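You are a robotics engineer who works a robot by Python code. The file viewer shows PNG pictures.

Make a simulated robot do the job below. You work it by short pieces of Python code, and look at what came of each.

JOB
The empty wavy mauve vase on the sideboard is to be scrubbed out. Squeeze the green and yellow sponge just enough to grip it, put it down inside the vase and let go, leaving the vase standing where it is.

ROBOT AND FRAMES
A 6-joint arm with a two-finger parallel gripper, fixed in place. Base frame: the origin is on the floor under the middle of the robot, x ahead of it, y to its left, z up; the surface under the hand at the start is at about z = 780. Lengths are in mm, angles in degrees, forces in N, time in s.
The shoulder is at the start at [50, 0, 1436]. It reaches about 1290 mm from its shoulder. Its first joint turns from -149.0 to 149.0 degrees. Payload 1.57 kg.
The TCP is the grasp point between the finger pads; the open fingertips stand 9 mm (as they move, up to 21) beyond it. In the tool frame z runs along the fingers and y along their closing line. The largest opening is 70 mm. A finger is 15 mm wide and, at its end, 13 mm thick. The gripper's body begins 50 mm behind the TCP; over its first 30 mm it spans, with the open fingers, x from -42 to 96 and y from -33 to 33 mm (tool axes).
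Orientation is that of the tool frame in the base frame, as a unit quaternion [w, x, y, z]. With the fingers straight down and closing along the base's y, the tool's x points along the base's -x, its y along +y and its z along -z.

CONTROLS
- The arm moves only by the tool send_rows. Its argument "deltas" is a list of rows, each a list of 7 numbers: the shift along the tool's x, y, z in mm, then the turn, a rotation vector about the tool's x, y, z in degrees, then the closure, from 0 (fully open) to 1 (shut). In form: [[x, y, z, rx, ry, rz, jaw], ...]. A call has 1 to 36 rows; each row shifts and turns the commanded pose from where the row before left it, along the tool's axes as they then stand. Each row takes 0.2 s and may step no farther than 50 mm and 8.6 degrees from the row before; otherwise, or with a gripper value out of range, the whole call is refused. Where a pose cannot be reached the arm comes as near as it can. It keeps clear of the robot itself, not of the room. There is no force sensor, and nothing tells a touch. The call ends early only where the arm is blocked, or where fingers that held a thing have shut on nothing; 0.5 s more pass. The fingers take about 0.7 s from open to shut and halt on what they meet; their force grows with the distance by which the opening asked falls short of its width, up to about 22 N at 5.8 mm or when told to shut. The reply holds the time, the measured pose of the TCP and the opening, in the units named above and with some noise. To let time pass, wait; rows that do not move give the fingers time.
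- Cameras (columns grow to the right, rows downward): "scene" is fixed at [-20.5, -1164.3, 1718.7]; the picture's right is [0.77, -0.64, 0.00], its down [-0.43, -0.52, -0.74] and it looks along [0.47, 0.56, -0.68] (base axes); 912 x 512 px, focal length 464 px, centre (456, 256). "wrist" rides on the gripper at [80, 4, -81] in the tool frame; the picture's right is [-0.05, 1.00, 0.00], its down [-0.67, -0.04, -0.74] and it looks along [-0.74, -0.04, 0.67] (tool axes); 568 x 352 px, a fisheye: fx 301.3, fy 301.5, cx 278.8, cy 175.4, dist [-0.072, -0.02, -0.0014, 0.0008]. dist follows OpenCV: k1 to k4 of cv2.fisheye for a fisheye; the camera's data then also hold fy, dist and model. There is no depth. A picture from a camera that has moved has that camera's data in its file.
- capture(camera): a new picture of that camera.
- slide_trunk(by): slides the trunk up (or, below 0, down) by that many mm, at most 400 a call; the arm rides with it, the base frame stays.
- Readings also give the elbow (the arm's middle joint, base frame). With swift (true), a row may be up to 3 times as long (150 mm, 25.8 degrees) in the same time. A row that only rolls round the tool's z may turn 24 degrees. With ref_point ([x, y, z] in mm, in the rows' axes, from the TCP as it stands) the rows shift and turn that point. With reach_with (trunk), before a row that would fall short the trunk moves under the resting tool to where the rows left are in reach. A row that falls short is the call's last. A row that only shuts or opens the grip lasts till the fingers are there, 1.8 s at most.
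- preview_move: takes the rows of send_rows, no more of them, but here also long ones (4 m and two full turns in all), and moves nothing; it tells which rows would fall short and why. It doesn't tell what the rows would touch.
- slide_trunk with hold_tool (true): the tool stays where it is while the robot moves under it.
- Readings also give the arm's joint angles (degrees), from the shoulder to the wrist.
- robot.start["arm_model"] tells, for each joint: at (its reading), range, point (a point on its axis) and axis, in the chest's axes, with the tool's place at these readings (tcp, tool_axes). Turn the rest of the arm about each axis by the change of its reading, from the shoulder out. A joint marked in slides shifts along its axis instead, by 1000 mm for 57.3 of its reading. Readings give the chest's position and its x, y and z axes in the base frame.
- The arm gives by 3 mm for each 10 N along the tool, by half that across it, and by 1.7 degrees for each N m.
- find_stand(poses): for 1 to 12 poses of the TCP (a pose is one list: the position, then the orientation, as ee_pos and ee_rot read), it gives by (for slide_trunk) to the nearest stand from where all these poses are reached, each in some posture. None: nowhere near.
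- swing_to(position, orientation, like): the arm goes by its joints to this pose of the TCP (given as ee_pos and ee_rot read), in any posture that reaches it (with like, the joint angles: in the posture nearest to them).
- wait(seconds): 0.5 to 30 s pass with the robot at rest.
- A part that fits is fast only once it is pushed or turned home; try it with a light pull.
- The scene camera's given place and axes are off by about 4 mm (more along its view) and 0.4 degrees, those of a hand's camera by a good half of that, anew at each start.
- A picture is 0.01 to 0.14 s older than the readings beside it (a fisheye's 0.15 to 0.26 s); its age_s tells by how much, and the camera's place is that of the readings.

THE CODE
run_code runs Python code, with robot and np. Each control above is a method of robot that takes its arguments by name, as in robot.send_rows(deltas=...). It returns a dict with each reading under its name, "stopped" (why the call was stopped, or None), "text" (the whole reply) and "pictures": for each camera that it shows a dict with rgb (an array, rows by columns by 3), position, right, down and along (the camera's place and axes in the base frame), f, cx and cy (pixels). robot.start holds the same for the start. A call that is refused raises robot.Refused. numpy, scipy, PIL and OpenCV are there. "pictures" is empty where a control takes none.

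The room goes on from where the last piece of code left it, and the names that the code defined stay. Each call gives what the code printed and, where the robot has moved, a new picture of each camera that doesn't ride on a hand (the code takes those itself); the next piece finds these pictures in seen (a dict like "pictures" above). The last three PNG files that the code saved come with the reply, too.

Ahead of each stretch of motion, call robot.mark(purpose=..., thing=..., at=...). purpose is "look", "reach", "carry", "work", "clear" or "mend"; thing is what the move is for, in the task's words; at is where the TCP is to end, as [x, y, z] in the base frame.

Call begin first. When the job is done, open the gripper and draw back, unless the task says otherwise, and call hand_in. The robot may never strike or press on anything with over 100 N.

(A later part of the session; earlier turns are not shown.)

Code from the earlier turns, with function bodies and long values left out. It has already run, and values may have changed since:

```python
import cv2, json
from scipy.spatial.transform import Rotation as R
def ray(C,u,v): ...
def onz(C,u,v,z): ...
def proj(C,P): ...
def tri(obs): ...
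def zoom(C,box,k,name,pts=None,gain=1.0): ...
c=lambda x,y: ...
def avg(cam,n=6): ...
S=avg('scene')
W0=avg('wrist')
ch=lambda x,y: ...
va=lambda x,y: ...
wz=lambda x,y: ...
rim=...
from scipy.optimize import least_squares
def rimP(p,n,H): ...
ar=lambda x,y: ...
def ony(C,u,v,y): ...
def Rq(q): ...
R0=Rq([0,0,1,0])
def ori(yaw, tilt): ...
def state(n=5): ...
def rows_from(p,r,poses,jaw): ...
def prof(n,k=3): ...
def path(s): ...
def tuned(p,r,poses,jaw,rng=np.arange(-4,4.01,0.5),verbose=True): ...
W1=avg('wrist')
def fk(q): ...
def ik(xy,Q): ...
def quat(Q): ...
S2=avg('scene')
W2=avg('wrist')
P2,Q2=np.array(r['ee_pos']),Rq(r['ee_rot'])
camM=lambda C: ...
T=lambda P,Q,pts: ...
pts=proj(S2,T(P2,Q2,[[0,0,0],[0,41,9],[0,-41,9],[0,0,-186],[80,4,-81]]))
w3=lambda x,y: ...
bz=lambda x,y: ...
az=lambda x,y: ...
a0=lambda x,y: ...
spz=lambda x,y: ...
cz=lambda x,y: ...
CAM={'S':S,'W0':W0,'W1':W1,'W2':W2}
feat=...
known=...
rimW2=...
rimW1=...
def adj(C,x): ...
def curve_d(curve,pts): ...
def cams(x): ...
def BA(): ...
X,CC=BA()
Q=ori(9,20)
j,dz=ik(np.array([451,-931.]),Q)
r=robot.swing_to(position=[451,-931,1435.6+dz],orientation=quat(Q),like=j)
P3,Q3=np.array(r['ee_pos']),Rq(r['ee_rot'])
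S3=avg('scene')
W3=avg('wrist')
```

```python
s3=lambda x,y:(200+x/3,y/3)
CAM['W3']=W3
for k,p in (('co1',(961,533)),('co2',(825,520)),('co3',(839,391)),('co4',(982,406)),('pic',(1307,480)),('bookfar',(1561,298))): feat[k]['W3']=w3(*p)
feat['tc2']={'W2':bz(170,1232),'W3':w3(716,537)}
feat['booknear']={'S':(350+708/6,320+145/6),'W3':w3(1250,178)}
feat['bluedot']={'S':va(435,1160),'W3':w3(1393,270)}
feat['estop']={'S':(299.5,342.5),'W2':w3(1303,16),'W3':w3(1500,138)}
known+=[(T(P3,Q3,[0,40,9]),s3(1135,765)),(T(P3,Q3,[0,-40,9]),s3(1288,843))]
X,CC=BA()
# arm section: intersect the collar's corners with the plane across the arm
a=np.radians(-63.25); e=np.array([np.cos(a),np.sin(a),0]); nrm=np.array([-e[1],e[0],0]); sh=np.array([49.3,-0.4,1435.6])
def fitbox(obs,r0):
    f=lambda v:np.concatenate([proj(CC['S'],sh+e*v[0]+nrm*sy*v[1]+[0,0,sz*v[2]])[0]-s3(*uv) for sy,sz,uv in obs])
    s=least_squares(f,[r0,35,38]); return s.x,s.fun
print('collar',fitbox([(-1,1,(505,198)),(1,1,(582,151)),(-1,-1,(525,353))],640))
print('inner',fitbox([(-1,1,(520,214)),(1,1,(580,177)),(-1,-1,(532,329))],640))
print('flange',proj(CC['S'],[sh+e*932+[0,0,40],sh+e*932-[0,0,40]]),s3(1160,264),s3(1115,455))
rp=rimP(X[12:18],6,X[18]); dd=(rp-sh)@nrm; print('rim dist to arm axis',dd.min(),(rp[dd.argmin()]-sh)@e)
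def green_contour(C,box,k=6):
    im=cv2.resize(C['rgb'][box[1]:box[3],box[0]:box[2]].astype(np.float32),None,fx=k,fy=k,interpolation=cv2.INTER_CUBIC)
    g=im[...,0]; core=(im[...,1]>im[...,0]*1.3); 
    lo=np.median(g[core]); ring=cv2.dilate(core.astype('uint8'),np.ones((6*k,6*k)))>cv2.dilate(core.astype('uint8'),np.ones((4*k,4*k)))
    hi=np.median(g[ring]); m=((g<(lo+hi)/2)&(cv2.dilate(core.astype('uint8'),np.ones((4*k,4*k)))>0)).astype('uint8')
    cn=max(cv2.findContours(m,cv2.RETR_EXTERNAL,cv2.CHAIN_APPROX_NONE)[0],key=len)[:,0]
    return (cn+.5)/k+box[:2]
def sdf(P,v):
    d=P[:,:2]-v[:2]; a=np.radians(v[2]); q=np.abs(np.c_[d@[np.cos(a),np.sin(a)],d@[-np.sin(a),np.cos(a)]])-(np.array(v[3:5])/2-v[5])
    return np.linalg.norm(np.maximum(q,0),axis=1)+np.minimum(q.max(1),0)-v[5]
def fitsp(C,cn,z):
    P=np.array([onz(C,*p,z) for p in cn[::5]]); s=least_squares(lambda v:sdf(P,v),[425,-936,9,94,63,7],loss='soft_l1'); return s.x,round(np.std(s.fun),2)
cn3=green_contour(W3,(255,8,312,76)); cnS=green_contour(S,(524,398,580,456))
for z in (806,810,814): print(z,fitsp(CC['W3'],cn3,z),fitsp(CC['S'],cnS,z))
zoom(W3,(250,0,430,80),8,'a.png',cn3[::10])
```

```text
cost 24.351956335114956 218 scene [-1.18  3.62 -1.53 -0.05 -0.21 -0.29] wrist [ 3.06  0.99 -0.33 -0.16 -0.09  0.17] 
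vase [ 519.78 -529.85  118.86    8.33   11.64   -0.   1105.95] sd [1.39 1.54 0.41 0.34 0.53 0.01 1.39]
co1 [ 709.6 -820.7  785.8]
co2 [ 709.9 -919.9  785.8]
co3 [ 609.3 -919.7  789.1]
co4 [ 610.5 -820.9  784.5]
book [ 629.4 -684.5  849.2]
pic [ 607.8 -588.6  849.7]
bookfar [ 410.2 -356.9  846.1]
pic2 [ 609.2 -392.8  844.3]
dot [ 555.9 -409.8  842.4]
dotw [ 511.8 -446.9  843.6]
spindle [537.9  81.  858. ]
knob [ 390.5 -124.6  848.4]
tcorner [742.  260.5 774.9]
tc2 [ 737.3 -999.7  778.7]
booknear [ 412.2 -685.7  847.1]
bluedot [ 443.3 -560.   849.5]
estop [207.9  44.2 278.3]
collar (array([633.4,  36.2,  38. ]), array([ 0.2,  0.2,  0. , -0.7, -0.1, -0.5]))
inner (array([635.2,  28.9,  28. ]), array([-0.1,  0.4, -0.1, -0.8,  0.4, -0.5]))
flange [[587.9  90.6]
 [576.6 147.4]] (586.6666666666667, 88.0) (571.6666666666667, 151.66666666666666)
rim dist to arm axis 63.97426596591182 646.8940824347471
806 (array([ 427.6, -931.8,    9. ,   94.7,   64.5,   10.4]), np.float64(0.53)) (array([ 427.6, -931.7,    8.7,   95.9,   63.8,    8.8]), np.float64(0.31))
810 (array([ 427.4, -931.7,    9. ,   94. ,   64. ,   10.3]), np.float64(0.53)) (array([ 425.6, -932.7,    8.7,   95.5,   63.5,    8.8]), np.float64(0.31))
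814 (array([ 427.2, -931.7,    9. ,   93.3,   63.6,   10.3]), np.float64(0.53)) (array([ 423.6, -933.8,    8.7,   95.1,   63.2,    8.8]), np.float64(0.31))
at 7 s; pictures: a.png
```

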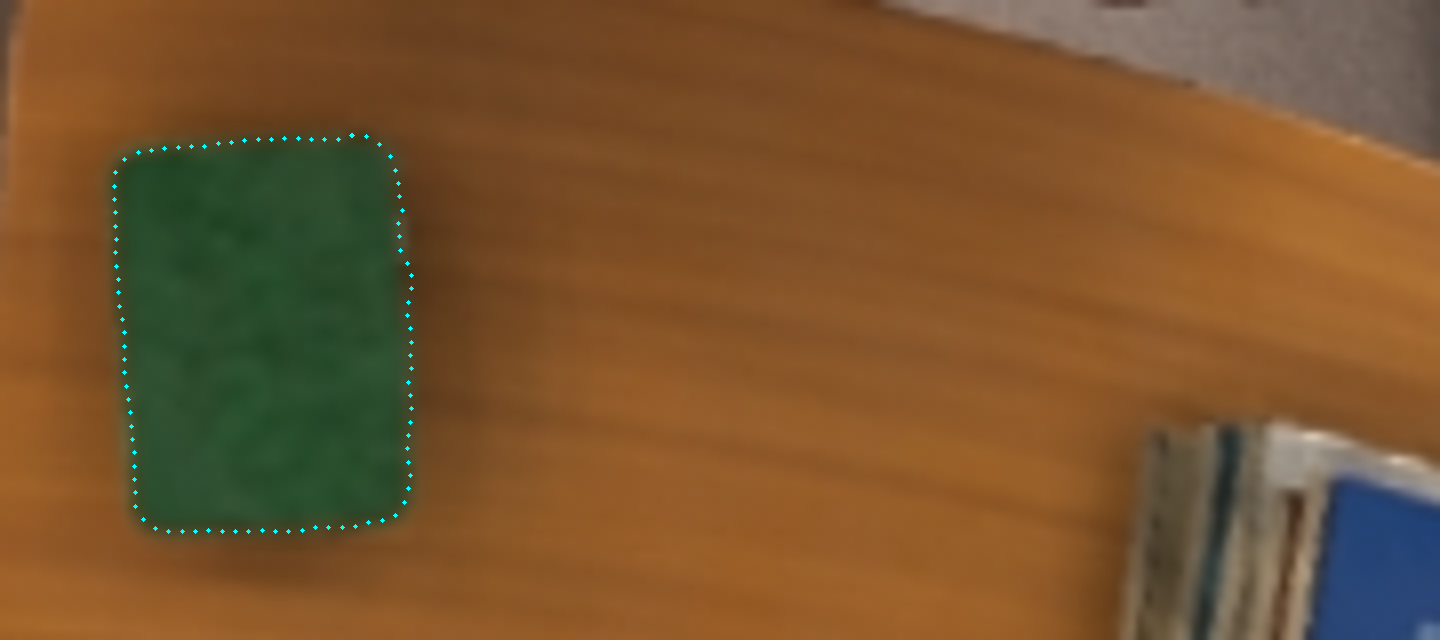

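```python
robot.mark(purpose='reach',thing='green and yellow sponge',at=[453,-928,800])
r=robot.slide_trunk(by=-400); print(r['text'])
P4,Q4=np.array(r['ee_pos']),Rq(r['ee_rot'])
S4=avg('scene'); W4=avg('wrist')
zoom(W4,(0,0,568,352),3,'w4.png')
```

```text
time_s: 11.8
ee_pos: [450.4, -930.3, 860.9]
ee_rot: [-0.173, -0.075, 0.982, -0.014]
width: 69.8
joint angles: [63.3, 0.0, 15.8, 15.8, -19.1, -95.9, -73.0]
elbow: [468.9, -832.3, 1034.9]
trunk travel left (down, up): [-531.0, 439.0]
chest position: [0.2, -0.2, 1034.4]
chest axes: [[1.0, 0.0, 0.0001], [0.0, 1.0, 0.0002], [-0.0001, -0.0002, 1.0]]
at 12 s; pictures: scene, w4.png
```

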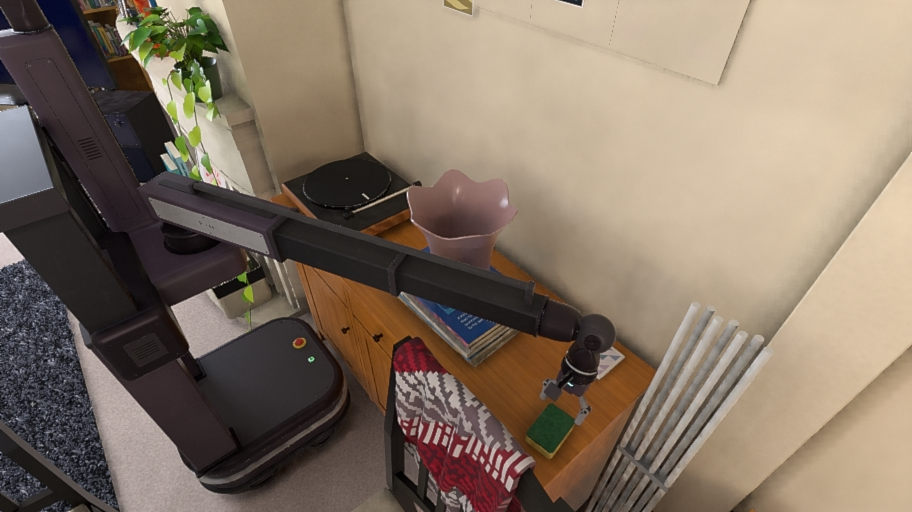

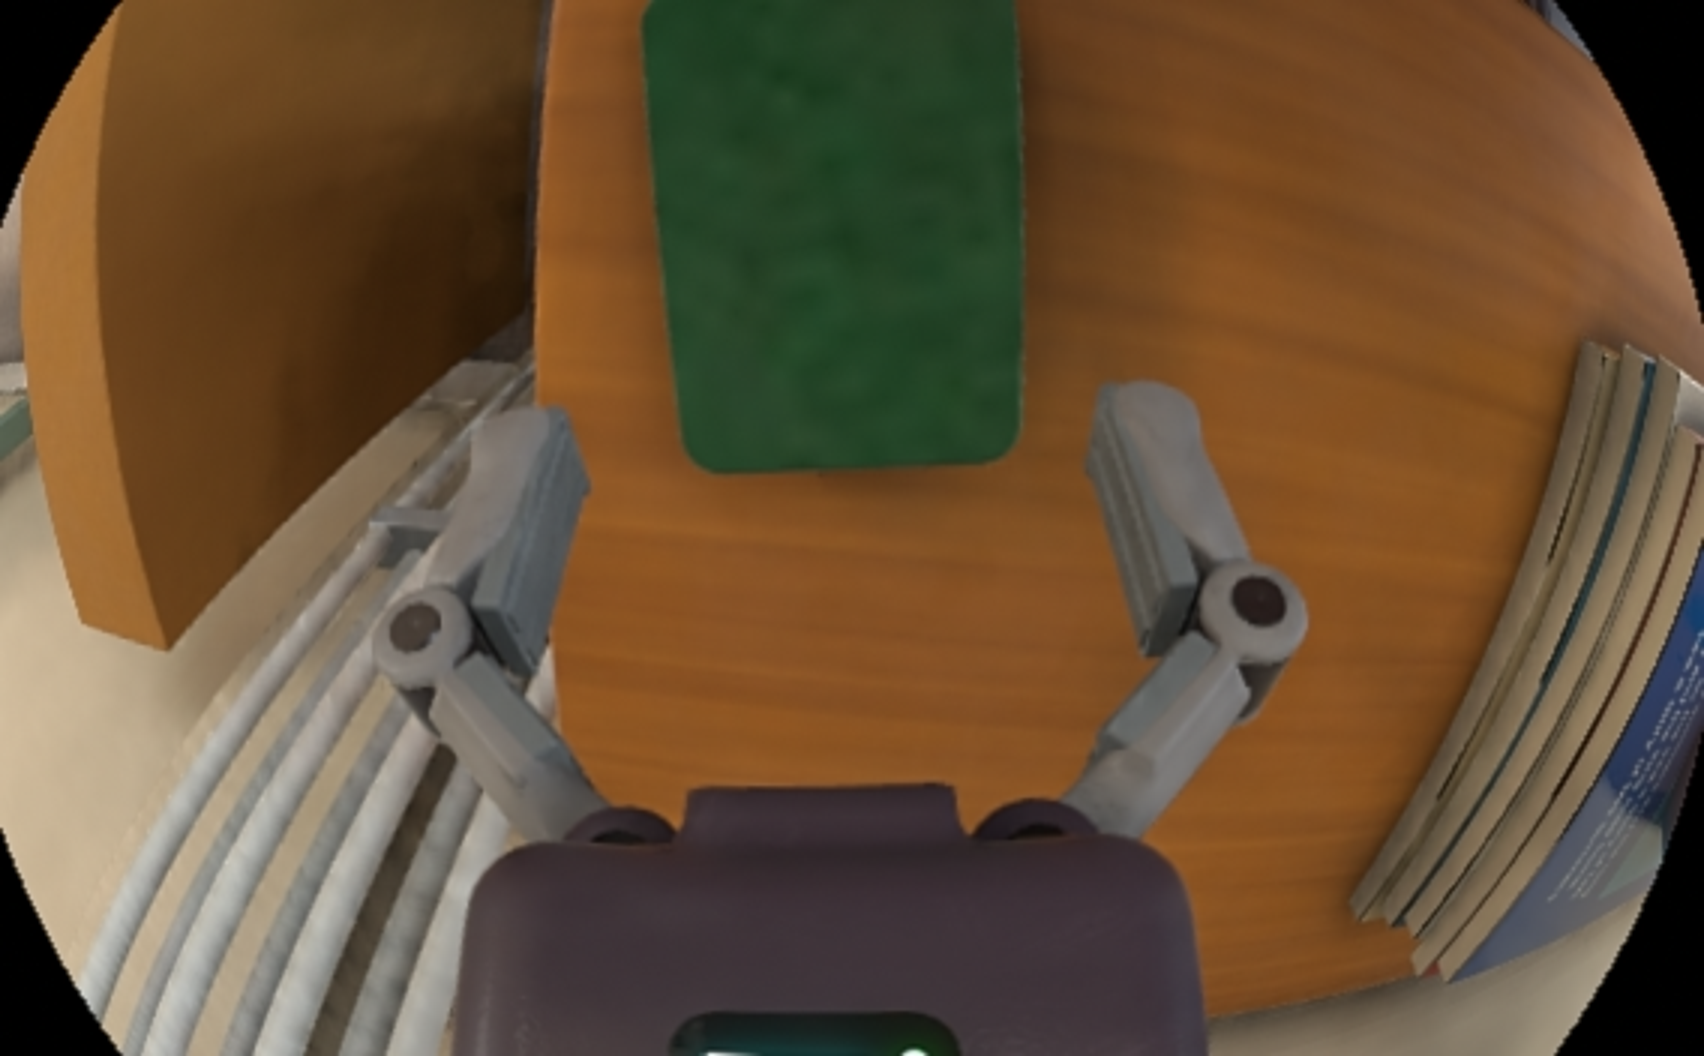

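```python
cn4=green_contour(W4,(200,0,355,170)); cn4=cn4[cn4[:,1]>1.5]
Mc=Q4.inv().as_matrix()@camM(W4); pc=Q4.inv().apply(W4['position']-P4); print(pc,Mc.round(3).tolist())
for lab,x in (('nominal',np.zeros(6)),('adj',X[6:12])):
    C=adj(W4,x)
    # camera in tool frame
    Ct=dict(C); Ct['position']=Q4.inv().apply(C['position']-P4); Ct['right'],Ct['down'],Ct['along']=(Q4.inv().as_matrix()@camM(C)).T
    def onx(u,v,xx):
        d=ray(Ct,u,v); return Ct['position']+d*(xx-Ct['position'][0])/d[0]
    print(lab,'tips',onx(*w3(566,408),7.5),onx(*w3(1101,387),7.5),onx(*w3(590,487),-7.5),onx(*w3(1085,467),-7.5),'knuckle',onx(*w3(415,628),9),onx(*w3(1258,600),9))
    for z in (804,808,812):
        v,sd=fitsp(C,cn4,z); a=np.radians(v[2]); d=P4[:2]-v[:2]
        print(z,v,sd,'TCP along/across',d@[np.cos(a),np.sin(a)],d@[-np.sin(a),np.cos(a)])
print(np.degrees(np.arctan2(-Q4.as_matrix()[0,1],Q4.as_matrix()[1,1])))
zoom(S4,(510,350,620,470),10,'a.png',gain=1.3)
```

```text
[ 80.5   4.  -79.7] [[-0.052, -0.666, -0.744], [0.999, -0.034, -0.039], [0.001, -0.745, 0.667]]
nominal tips [  7.5 -35.8   8.4] [ 7.5 34.5  8.3] [ -7.5 -36.1   8.3] [-7.5 34.4  8.7] knuckle [  9.  -46.  -28.5] [  9.   44.6 -28.1]
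804 [ 426.5 -933.4    8.8   96.8   65.5    9. ] 0.22 TCP along/across 24.074113355625695 -0.532842491122301
808 [ 425.9 -933.5    8.8   94.4   63.9    8.8] 0.22 TCP along/across 24.68609139795859 -0.6234697294232188
812 [ 425.3 -933.5    8.8   92.    62.2    8.6] 0.21 TCP along/across 25.29806459750659 -0.7140848706604721
adj tips [  7.5 -32.5   6.4] [ 7.5 37.   6. ] [ -7.5 -32.9   6.5] [-7.5 37.   6.6] knuckle [  9.  -42.8 -30. ] [  9.   47.  -29.9]
804 [ 427.6 -930.3    8.6   97.3   65.8    9. ] 0.22 TCP along/across 22.57102797373355 -3.3609039999908483
808 [ 426.9 -930.4    8.6   94.8   64.2    8.8] 0.21 TCP along/across 23.19679173367304 -3.452305152322679
812 [ 426.3 -930.4    8.6   92.4   62.5    8.6] 0.21 TCP along/across 23.822544286911604 -3.5436958272037584
8.750552909289148
at 12 s; pictures: a.png
```

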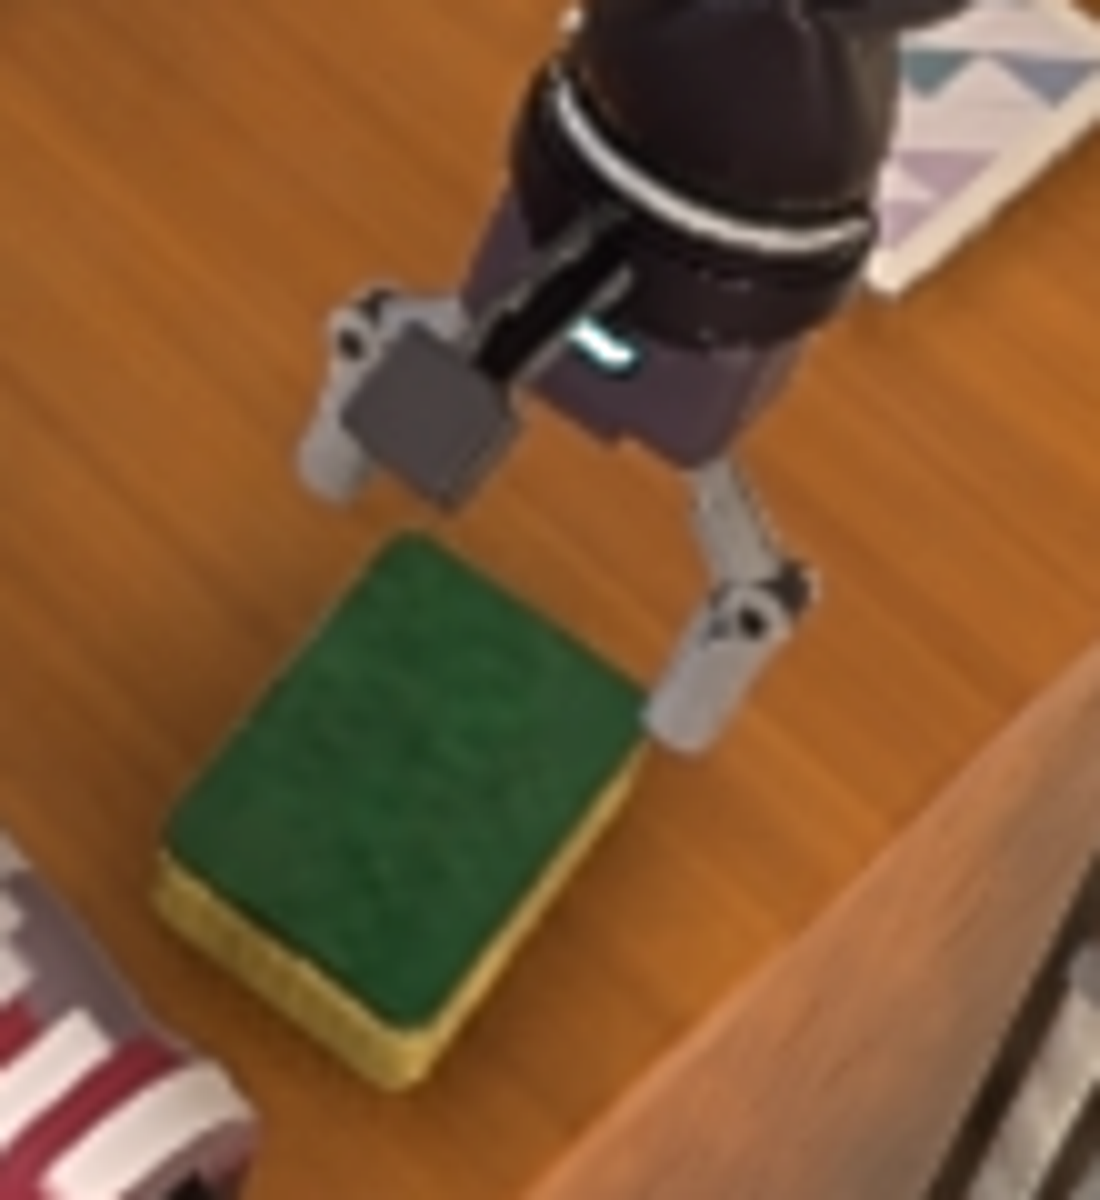

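```python
robot.mark(purpose='reach',thing='green and yellow sponge',at=[450,-930,801])
r=robot.slide_trunk(by=-60); print(r['text'])
P5,Q5=np.array(r['ee_pos']),Rq(r['ee_rot'])
S5=avg('scene'); W5=avg('wrist')
zoom(W5,(0,0,568,352),3,'w5.png')
zoom(S5,(510,360,620,480),8,'a.png',gain=1.3)
```

```text
time_s: 13.1
ee_pos: [451.2, -931.6, 801.7]
ee_rot: [-0.173, -0.075, 0.982, -0.014]
width: 69.8
joint angles: [63.3, 0.0, 15.8, 15.8, -19.1, -95.9, -73.0]
elbow: [469.6, -828.0, 974.6]
trunk travel left (down, up): [-471.0, 499.0]
chest position: [0.7, 0.2, 976.0]
chest axes: [[1.0, 0.0, 0.0002], [0.0, 1.0, 0.0], [-0.0002, 0.0, 1.0]]
at 13 s; pictures: scene, w5.png, a.png
```

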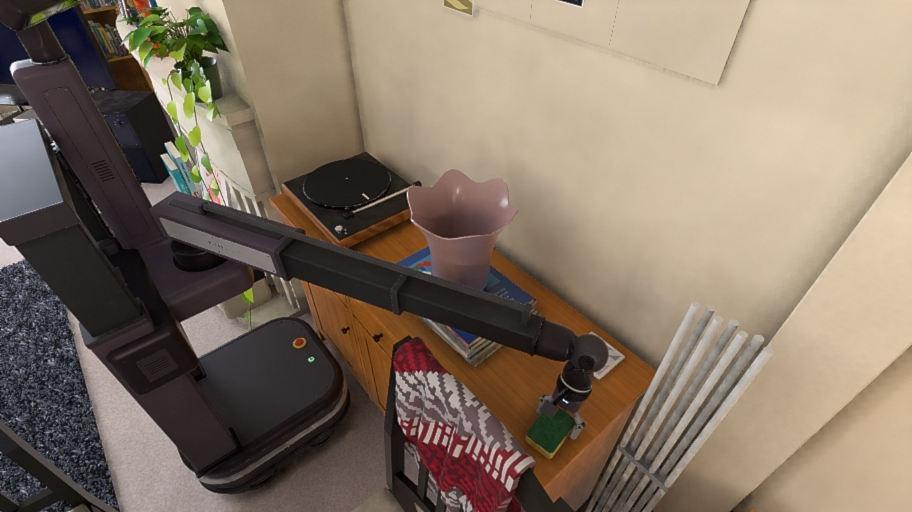

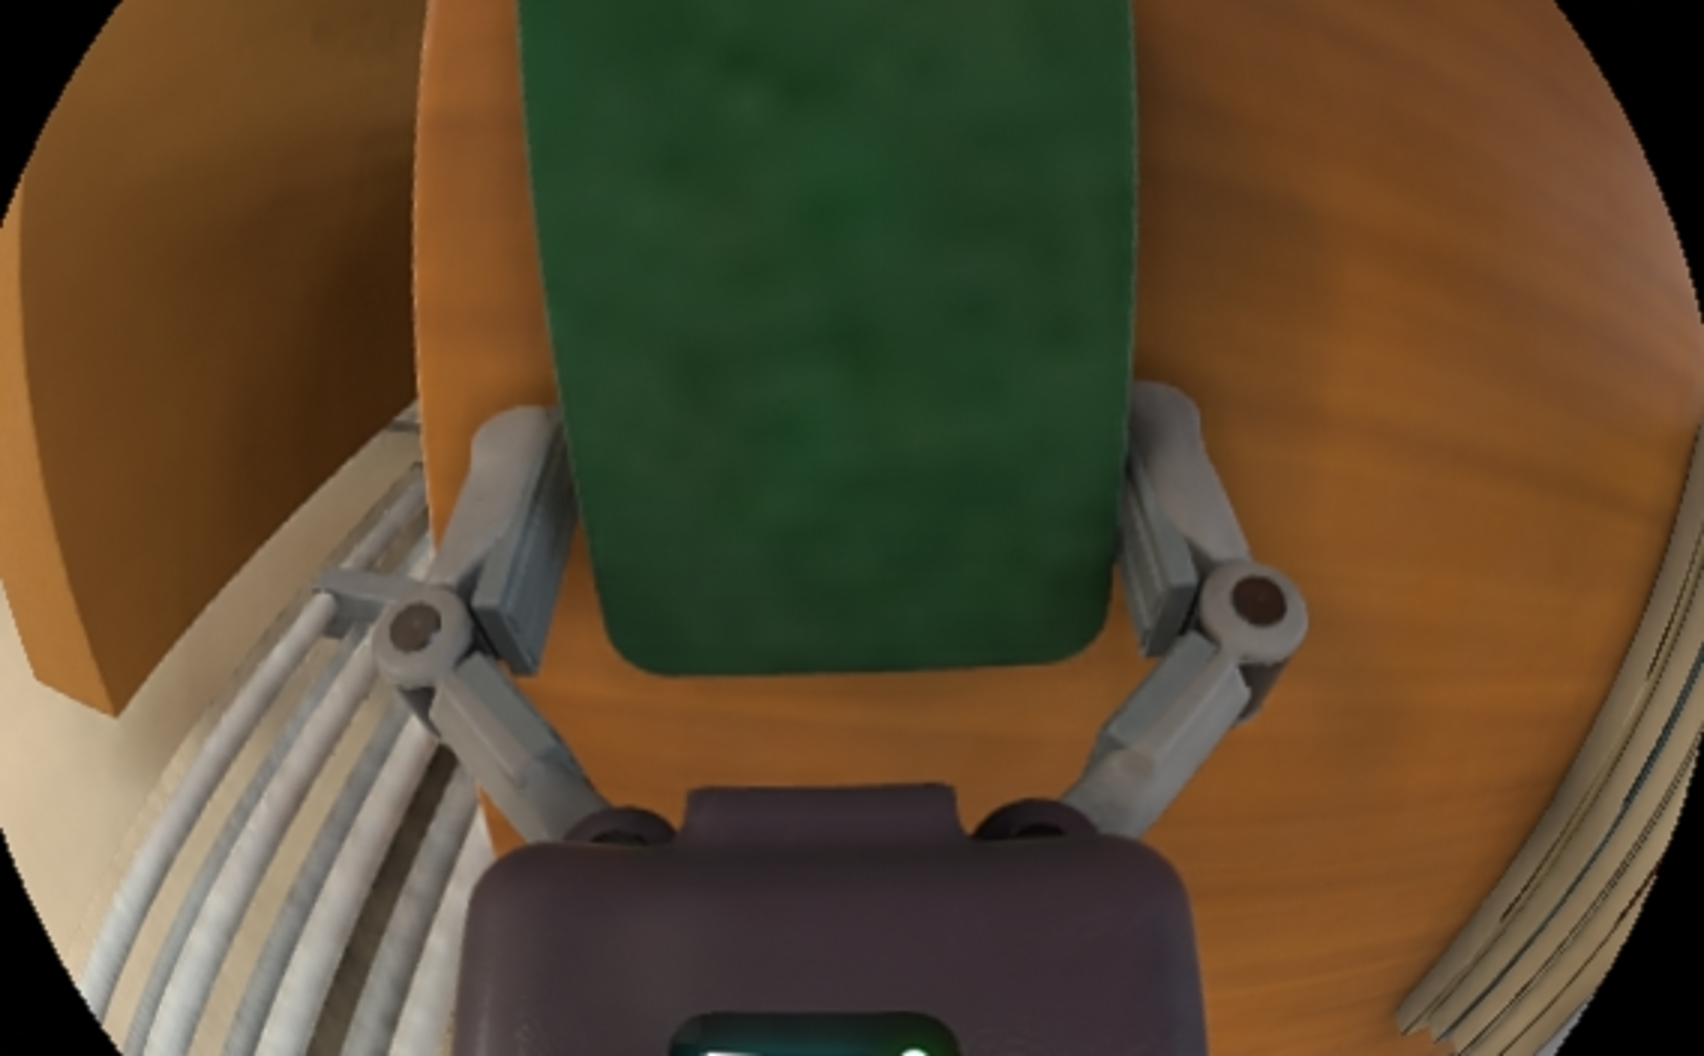

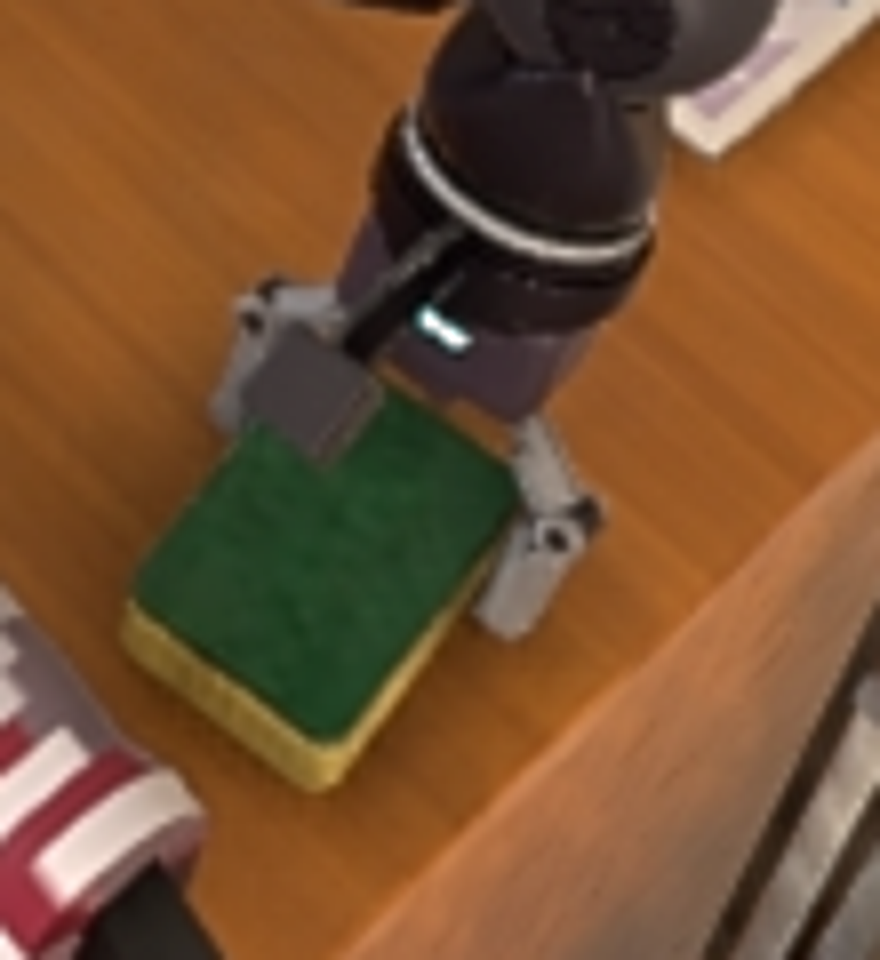

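```python
cn5=green_contour(W5,(160,0,395,240)); cn5=cn5[(cn5[:,1]>1.5)&((cn5[:,1]<120)|(cn5[:,1]>200))&(cn5[:,0]>170)&(cn5[:,0]<381)]
cn5=cn5[(cn5[:,1]<120)|((cn5[:,0]>195)&(cn5[:,0]<372))]
W5b=dict(W4); W5b['position']=W4['position']-[0,0,60]
for z in (806,808,809,810,812):
    v4=fitsp(W4,cn4,z)[0]
    P=np.array([onz(W5b,*p,z) for p in cn5[::5]]); s=least_squares(lambda v:np.r_[sdf(P,v),(v[3]-94.4)],v4,loss='soft_l1')
    print(z,round(v4[4],2),round(s.x[4],2),s.x,np.std(s.fun).round(2))
print(robot.preview_move(deltas=[[0,0,0,0,0,0,0.125]]*2)['text'])
```

```text
806 64.69 67.37 [ 429.2 -932.2    8.9   94.9   67.4    8.1] 0.14
808 63.87 65.98 [ 427.9 -932.3    8.9   94.4   66.     8. ] 0.13
809 63.46 65.28 [ 427.1 -932.4    8.9   94.4   65.3    7.9] 0.13
810 63.05 64.59 [ 426.4 -932.5    8.9   94.4   64.6    7.8] 0.13
812 62.22 63.21 [ 424.8 -932.7    8.9   94.4   63.2    7.6] 0.13
every row is in reach
at 13 s; pictures: scene
```

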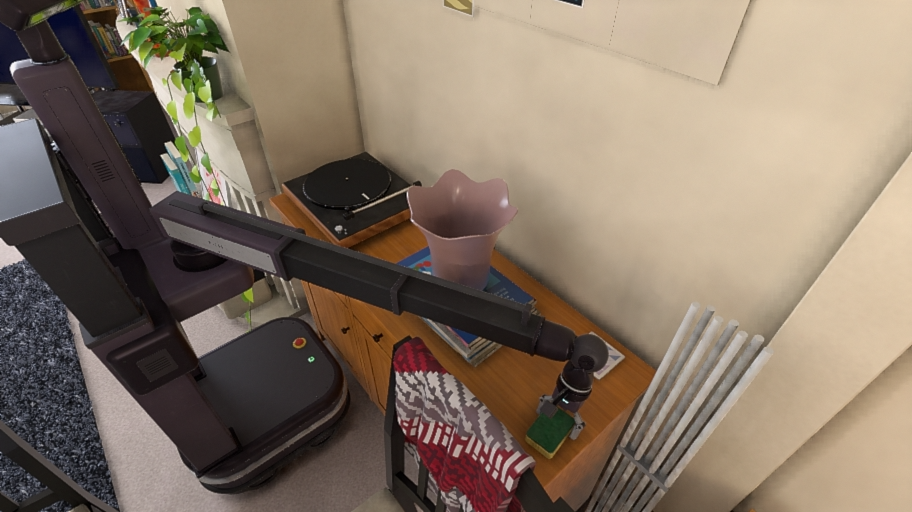

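```python
from scipy.ndimage import gaussian_filter1d
def edges(C,rows,lg,rg):
    out=[[],[]]
    im=C['rgb'].astype(float); lum=im[...,0]*.6+im[...,1]*.4
    for v in rows:
        line=lum[v-1:v+2].mean(0); xs=np.arange(0,567,.05); f=gaussian_filter1d(np.interp(xs,np.arange(568),line),14,order=1)
        for k,(g,sg) in enumerate(((lg,-1),(rg,1))):
            u0=np.interp(v,*g); m=np.abs(xs-u0)<5; out[k].append((xs[m][np.argmax(sg*f[m])]+.5,v+.5))
    return np.array(out)
e4=edges(W4,range(25,90,4),([10,130],[214,226]),([10,130],[340,341]))
e5=edges(W5,range(10,110,5),([0,120],[173,185]),([0,120],[378,378]))
a=np.radians(8.8); n=np.array([-np.sin(a),np.cos(a),0])
for z in (806,808,810,812,814):
    o=[]
    for C,e_ in ((W4,e4),(W5b,e5)):
        l,rr=[np.mean([(onz(C,*p,z)-P4)@n for p in s]) for s in e_]; o+=[l,rr,rr-l]
    print(z,np.array(o))
```

```text
806 [-31.9  32.2  64.  -32.4  34.6  66.9]
808 [-31.4  31.8  63.2 -31.6  33.9  65.6]
810 [-30.9  31.5  62.4 -30.9  33.3  64.2]
812 [-30.5  31.1  61.6 -30.1  32.7  62.8]
814 [-30.   30.7  60.8 -29.4  32.1  61.4]
at 13 s; pictures: none, as the robot has not moved
```

```python
JAW=0.15
r=robot.send_rows(deltas=[[0,0,0,0,0,0,JAW]]*2); print(r['text'])
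W6=avg('wrist')
zoom(W6,(0,0,568,352),3,'w6.png')
```

```text
time_s: 14.1
ee_pos: [451.3, -931.2, 802.0]
ee_rot: [-0.173, -0.075, 0.982, -0.014]
width: 59.6
joint angles: [63.3, 0.0, 15.8, 15.8, -19.1, -96.0, -73.0]
elbow: [464.6, -835.3, 973.5]
joints allow a turn about the tool's z of: [240.0, -90.0]
trunk travel left (down, up): [-471.0, 499.0]
chest position: [0.7, 0.4, 976.1]
chest axes: [[1.0, 0.0, 0.0002], [0.0, 1.0, -0.0002], [-0.0002, 0.0002, 1.0]]
at 14 s; pictures: scene, w6.png
```

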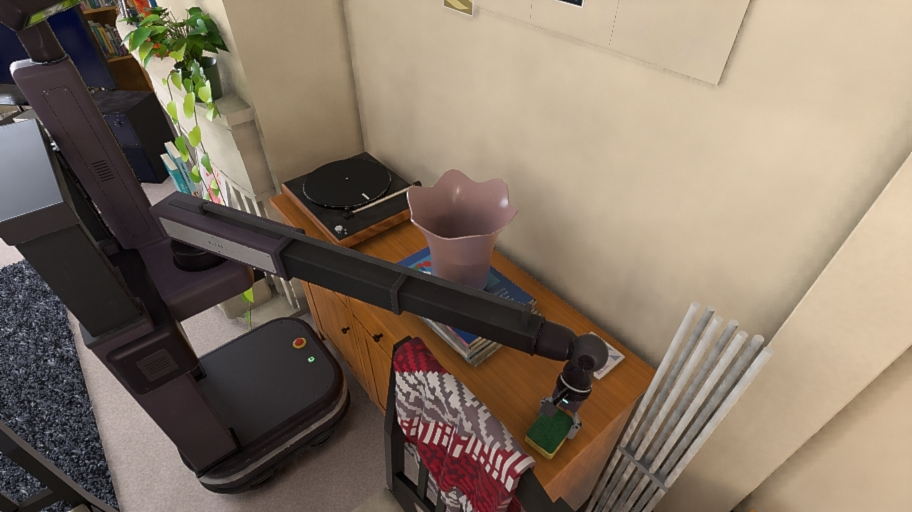

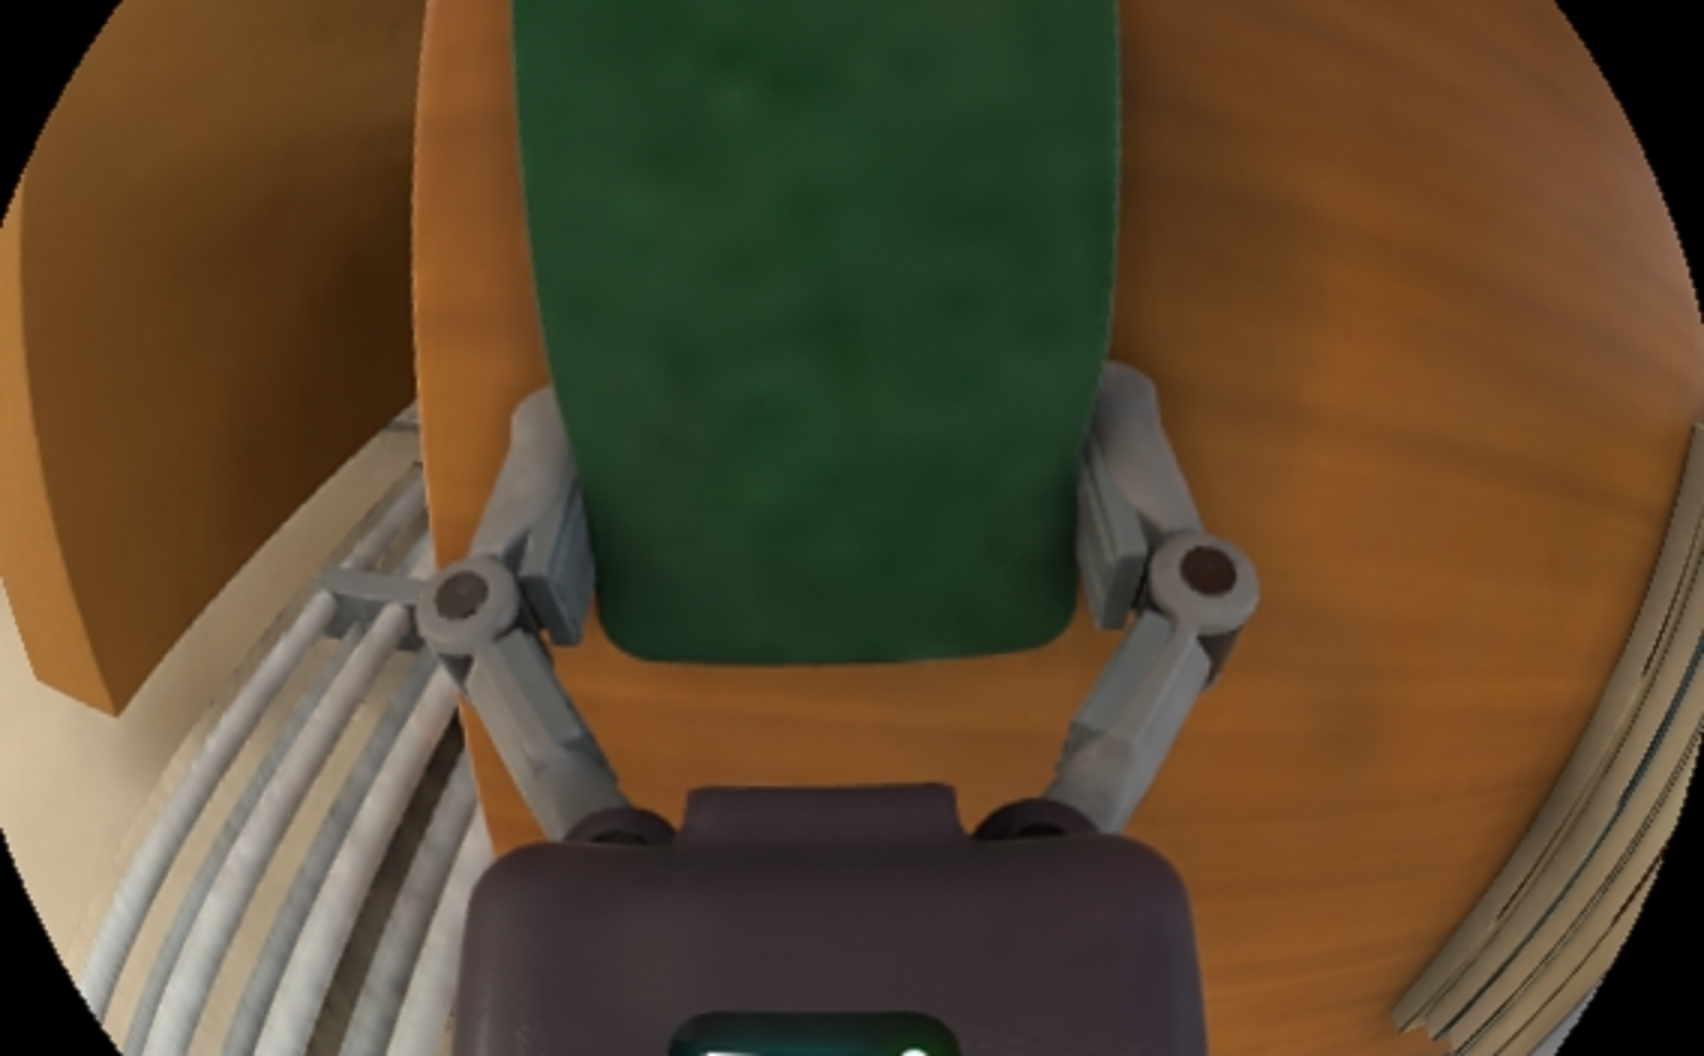

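```python
JAW=0.2
r=robot.send_rows(deltas=[[0,0,0,0,0,0,JAW]]); print(r['text'])
W7=avg('wrist'); S7=avg('scene')
zoom(W7,(0,0,568,352),2,'w7.png')
zoom(S7,(510,360,620,480),8,'a.png',gain=1.3)
```

```text
time_s: 15.2
ee_pos: [451.7, -931.5, 802.1]
ee_rot: [-0.173, -0.075, 0.982, -0.014]
width: 57.1
joint angles: [63.2, 0.0, 15.8, 15.8, -19.2, -96.0, -73.0]
elbow: [470.0, -831.8, 977.5]
joints allow a turn about the tool's z of: [240.0, -90.0]
trunk travel left (down, up): [-471.0, 499.0]
chest position: [0.7, 0.4, 976.0]
chest axes: [[1.0, 0.0, 0.0002], [0.0, 1.0, -0.0003], [-0.0002, 0.0003, 1.0]]
at 15 s; pictures: scene, w7.png, a.png
```

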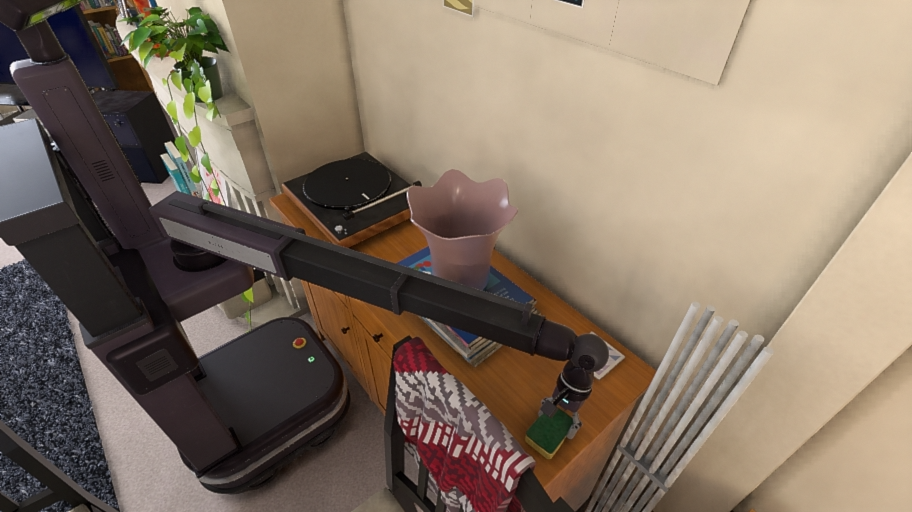

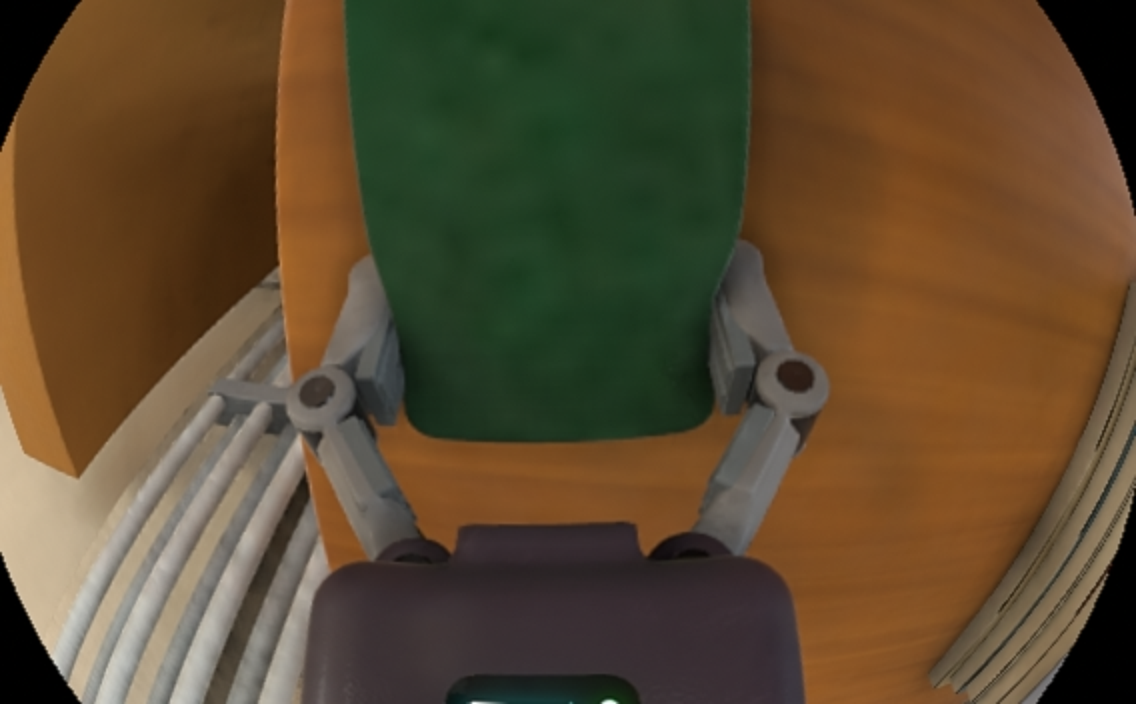

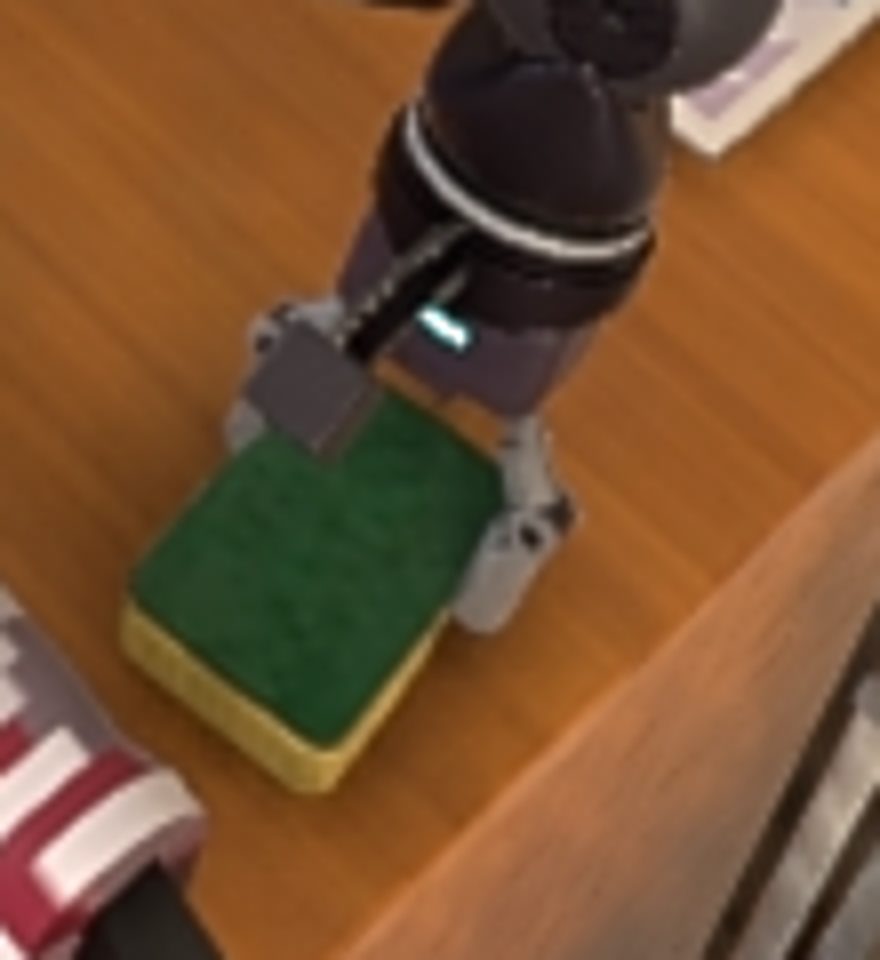

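```python
robot.mark(purpose='carry',thing='green and yellow sponge',at=[545,-528,975])
r=robot.slide_trunk(by=400); print(r['text'])
P8,Q8=np.array(r['ee_pos']),Rq(r['ee_rot'])
W8=avg('wrist',3); S8=avg('scene',3)
zoom(W8,(0,0,568,352),2,'w8.png')
zoom(S8,(520,130,700,350),6,'a.png',gain=1.3)
```

```text
time_s: 20.1
ee_pos: [450.1, -929.5, 1201.4]
ee_rot: [-0.173, -0.075, 0.982, -0.014]
width: 56.3
joint angles: [63.3, 0.0, 15.8, 15.8, -19.1, -96.0, -73.1]
elbow: [468.2, -832.0, 1376.8]
trunk travel left (down, up): [-871.0, 99.0]
chest position: [-0.0, 0.6, 1374.5]
chest axes: [[1.0, 0.0, 0.0002], [0.0, 1.0, 0.0], [-0.0002, 0.0, 1.0]]
at 20 s; pictures: scene, w8.png, a.png
```

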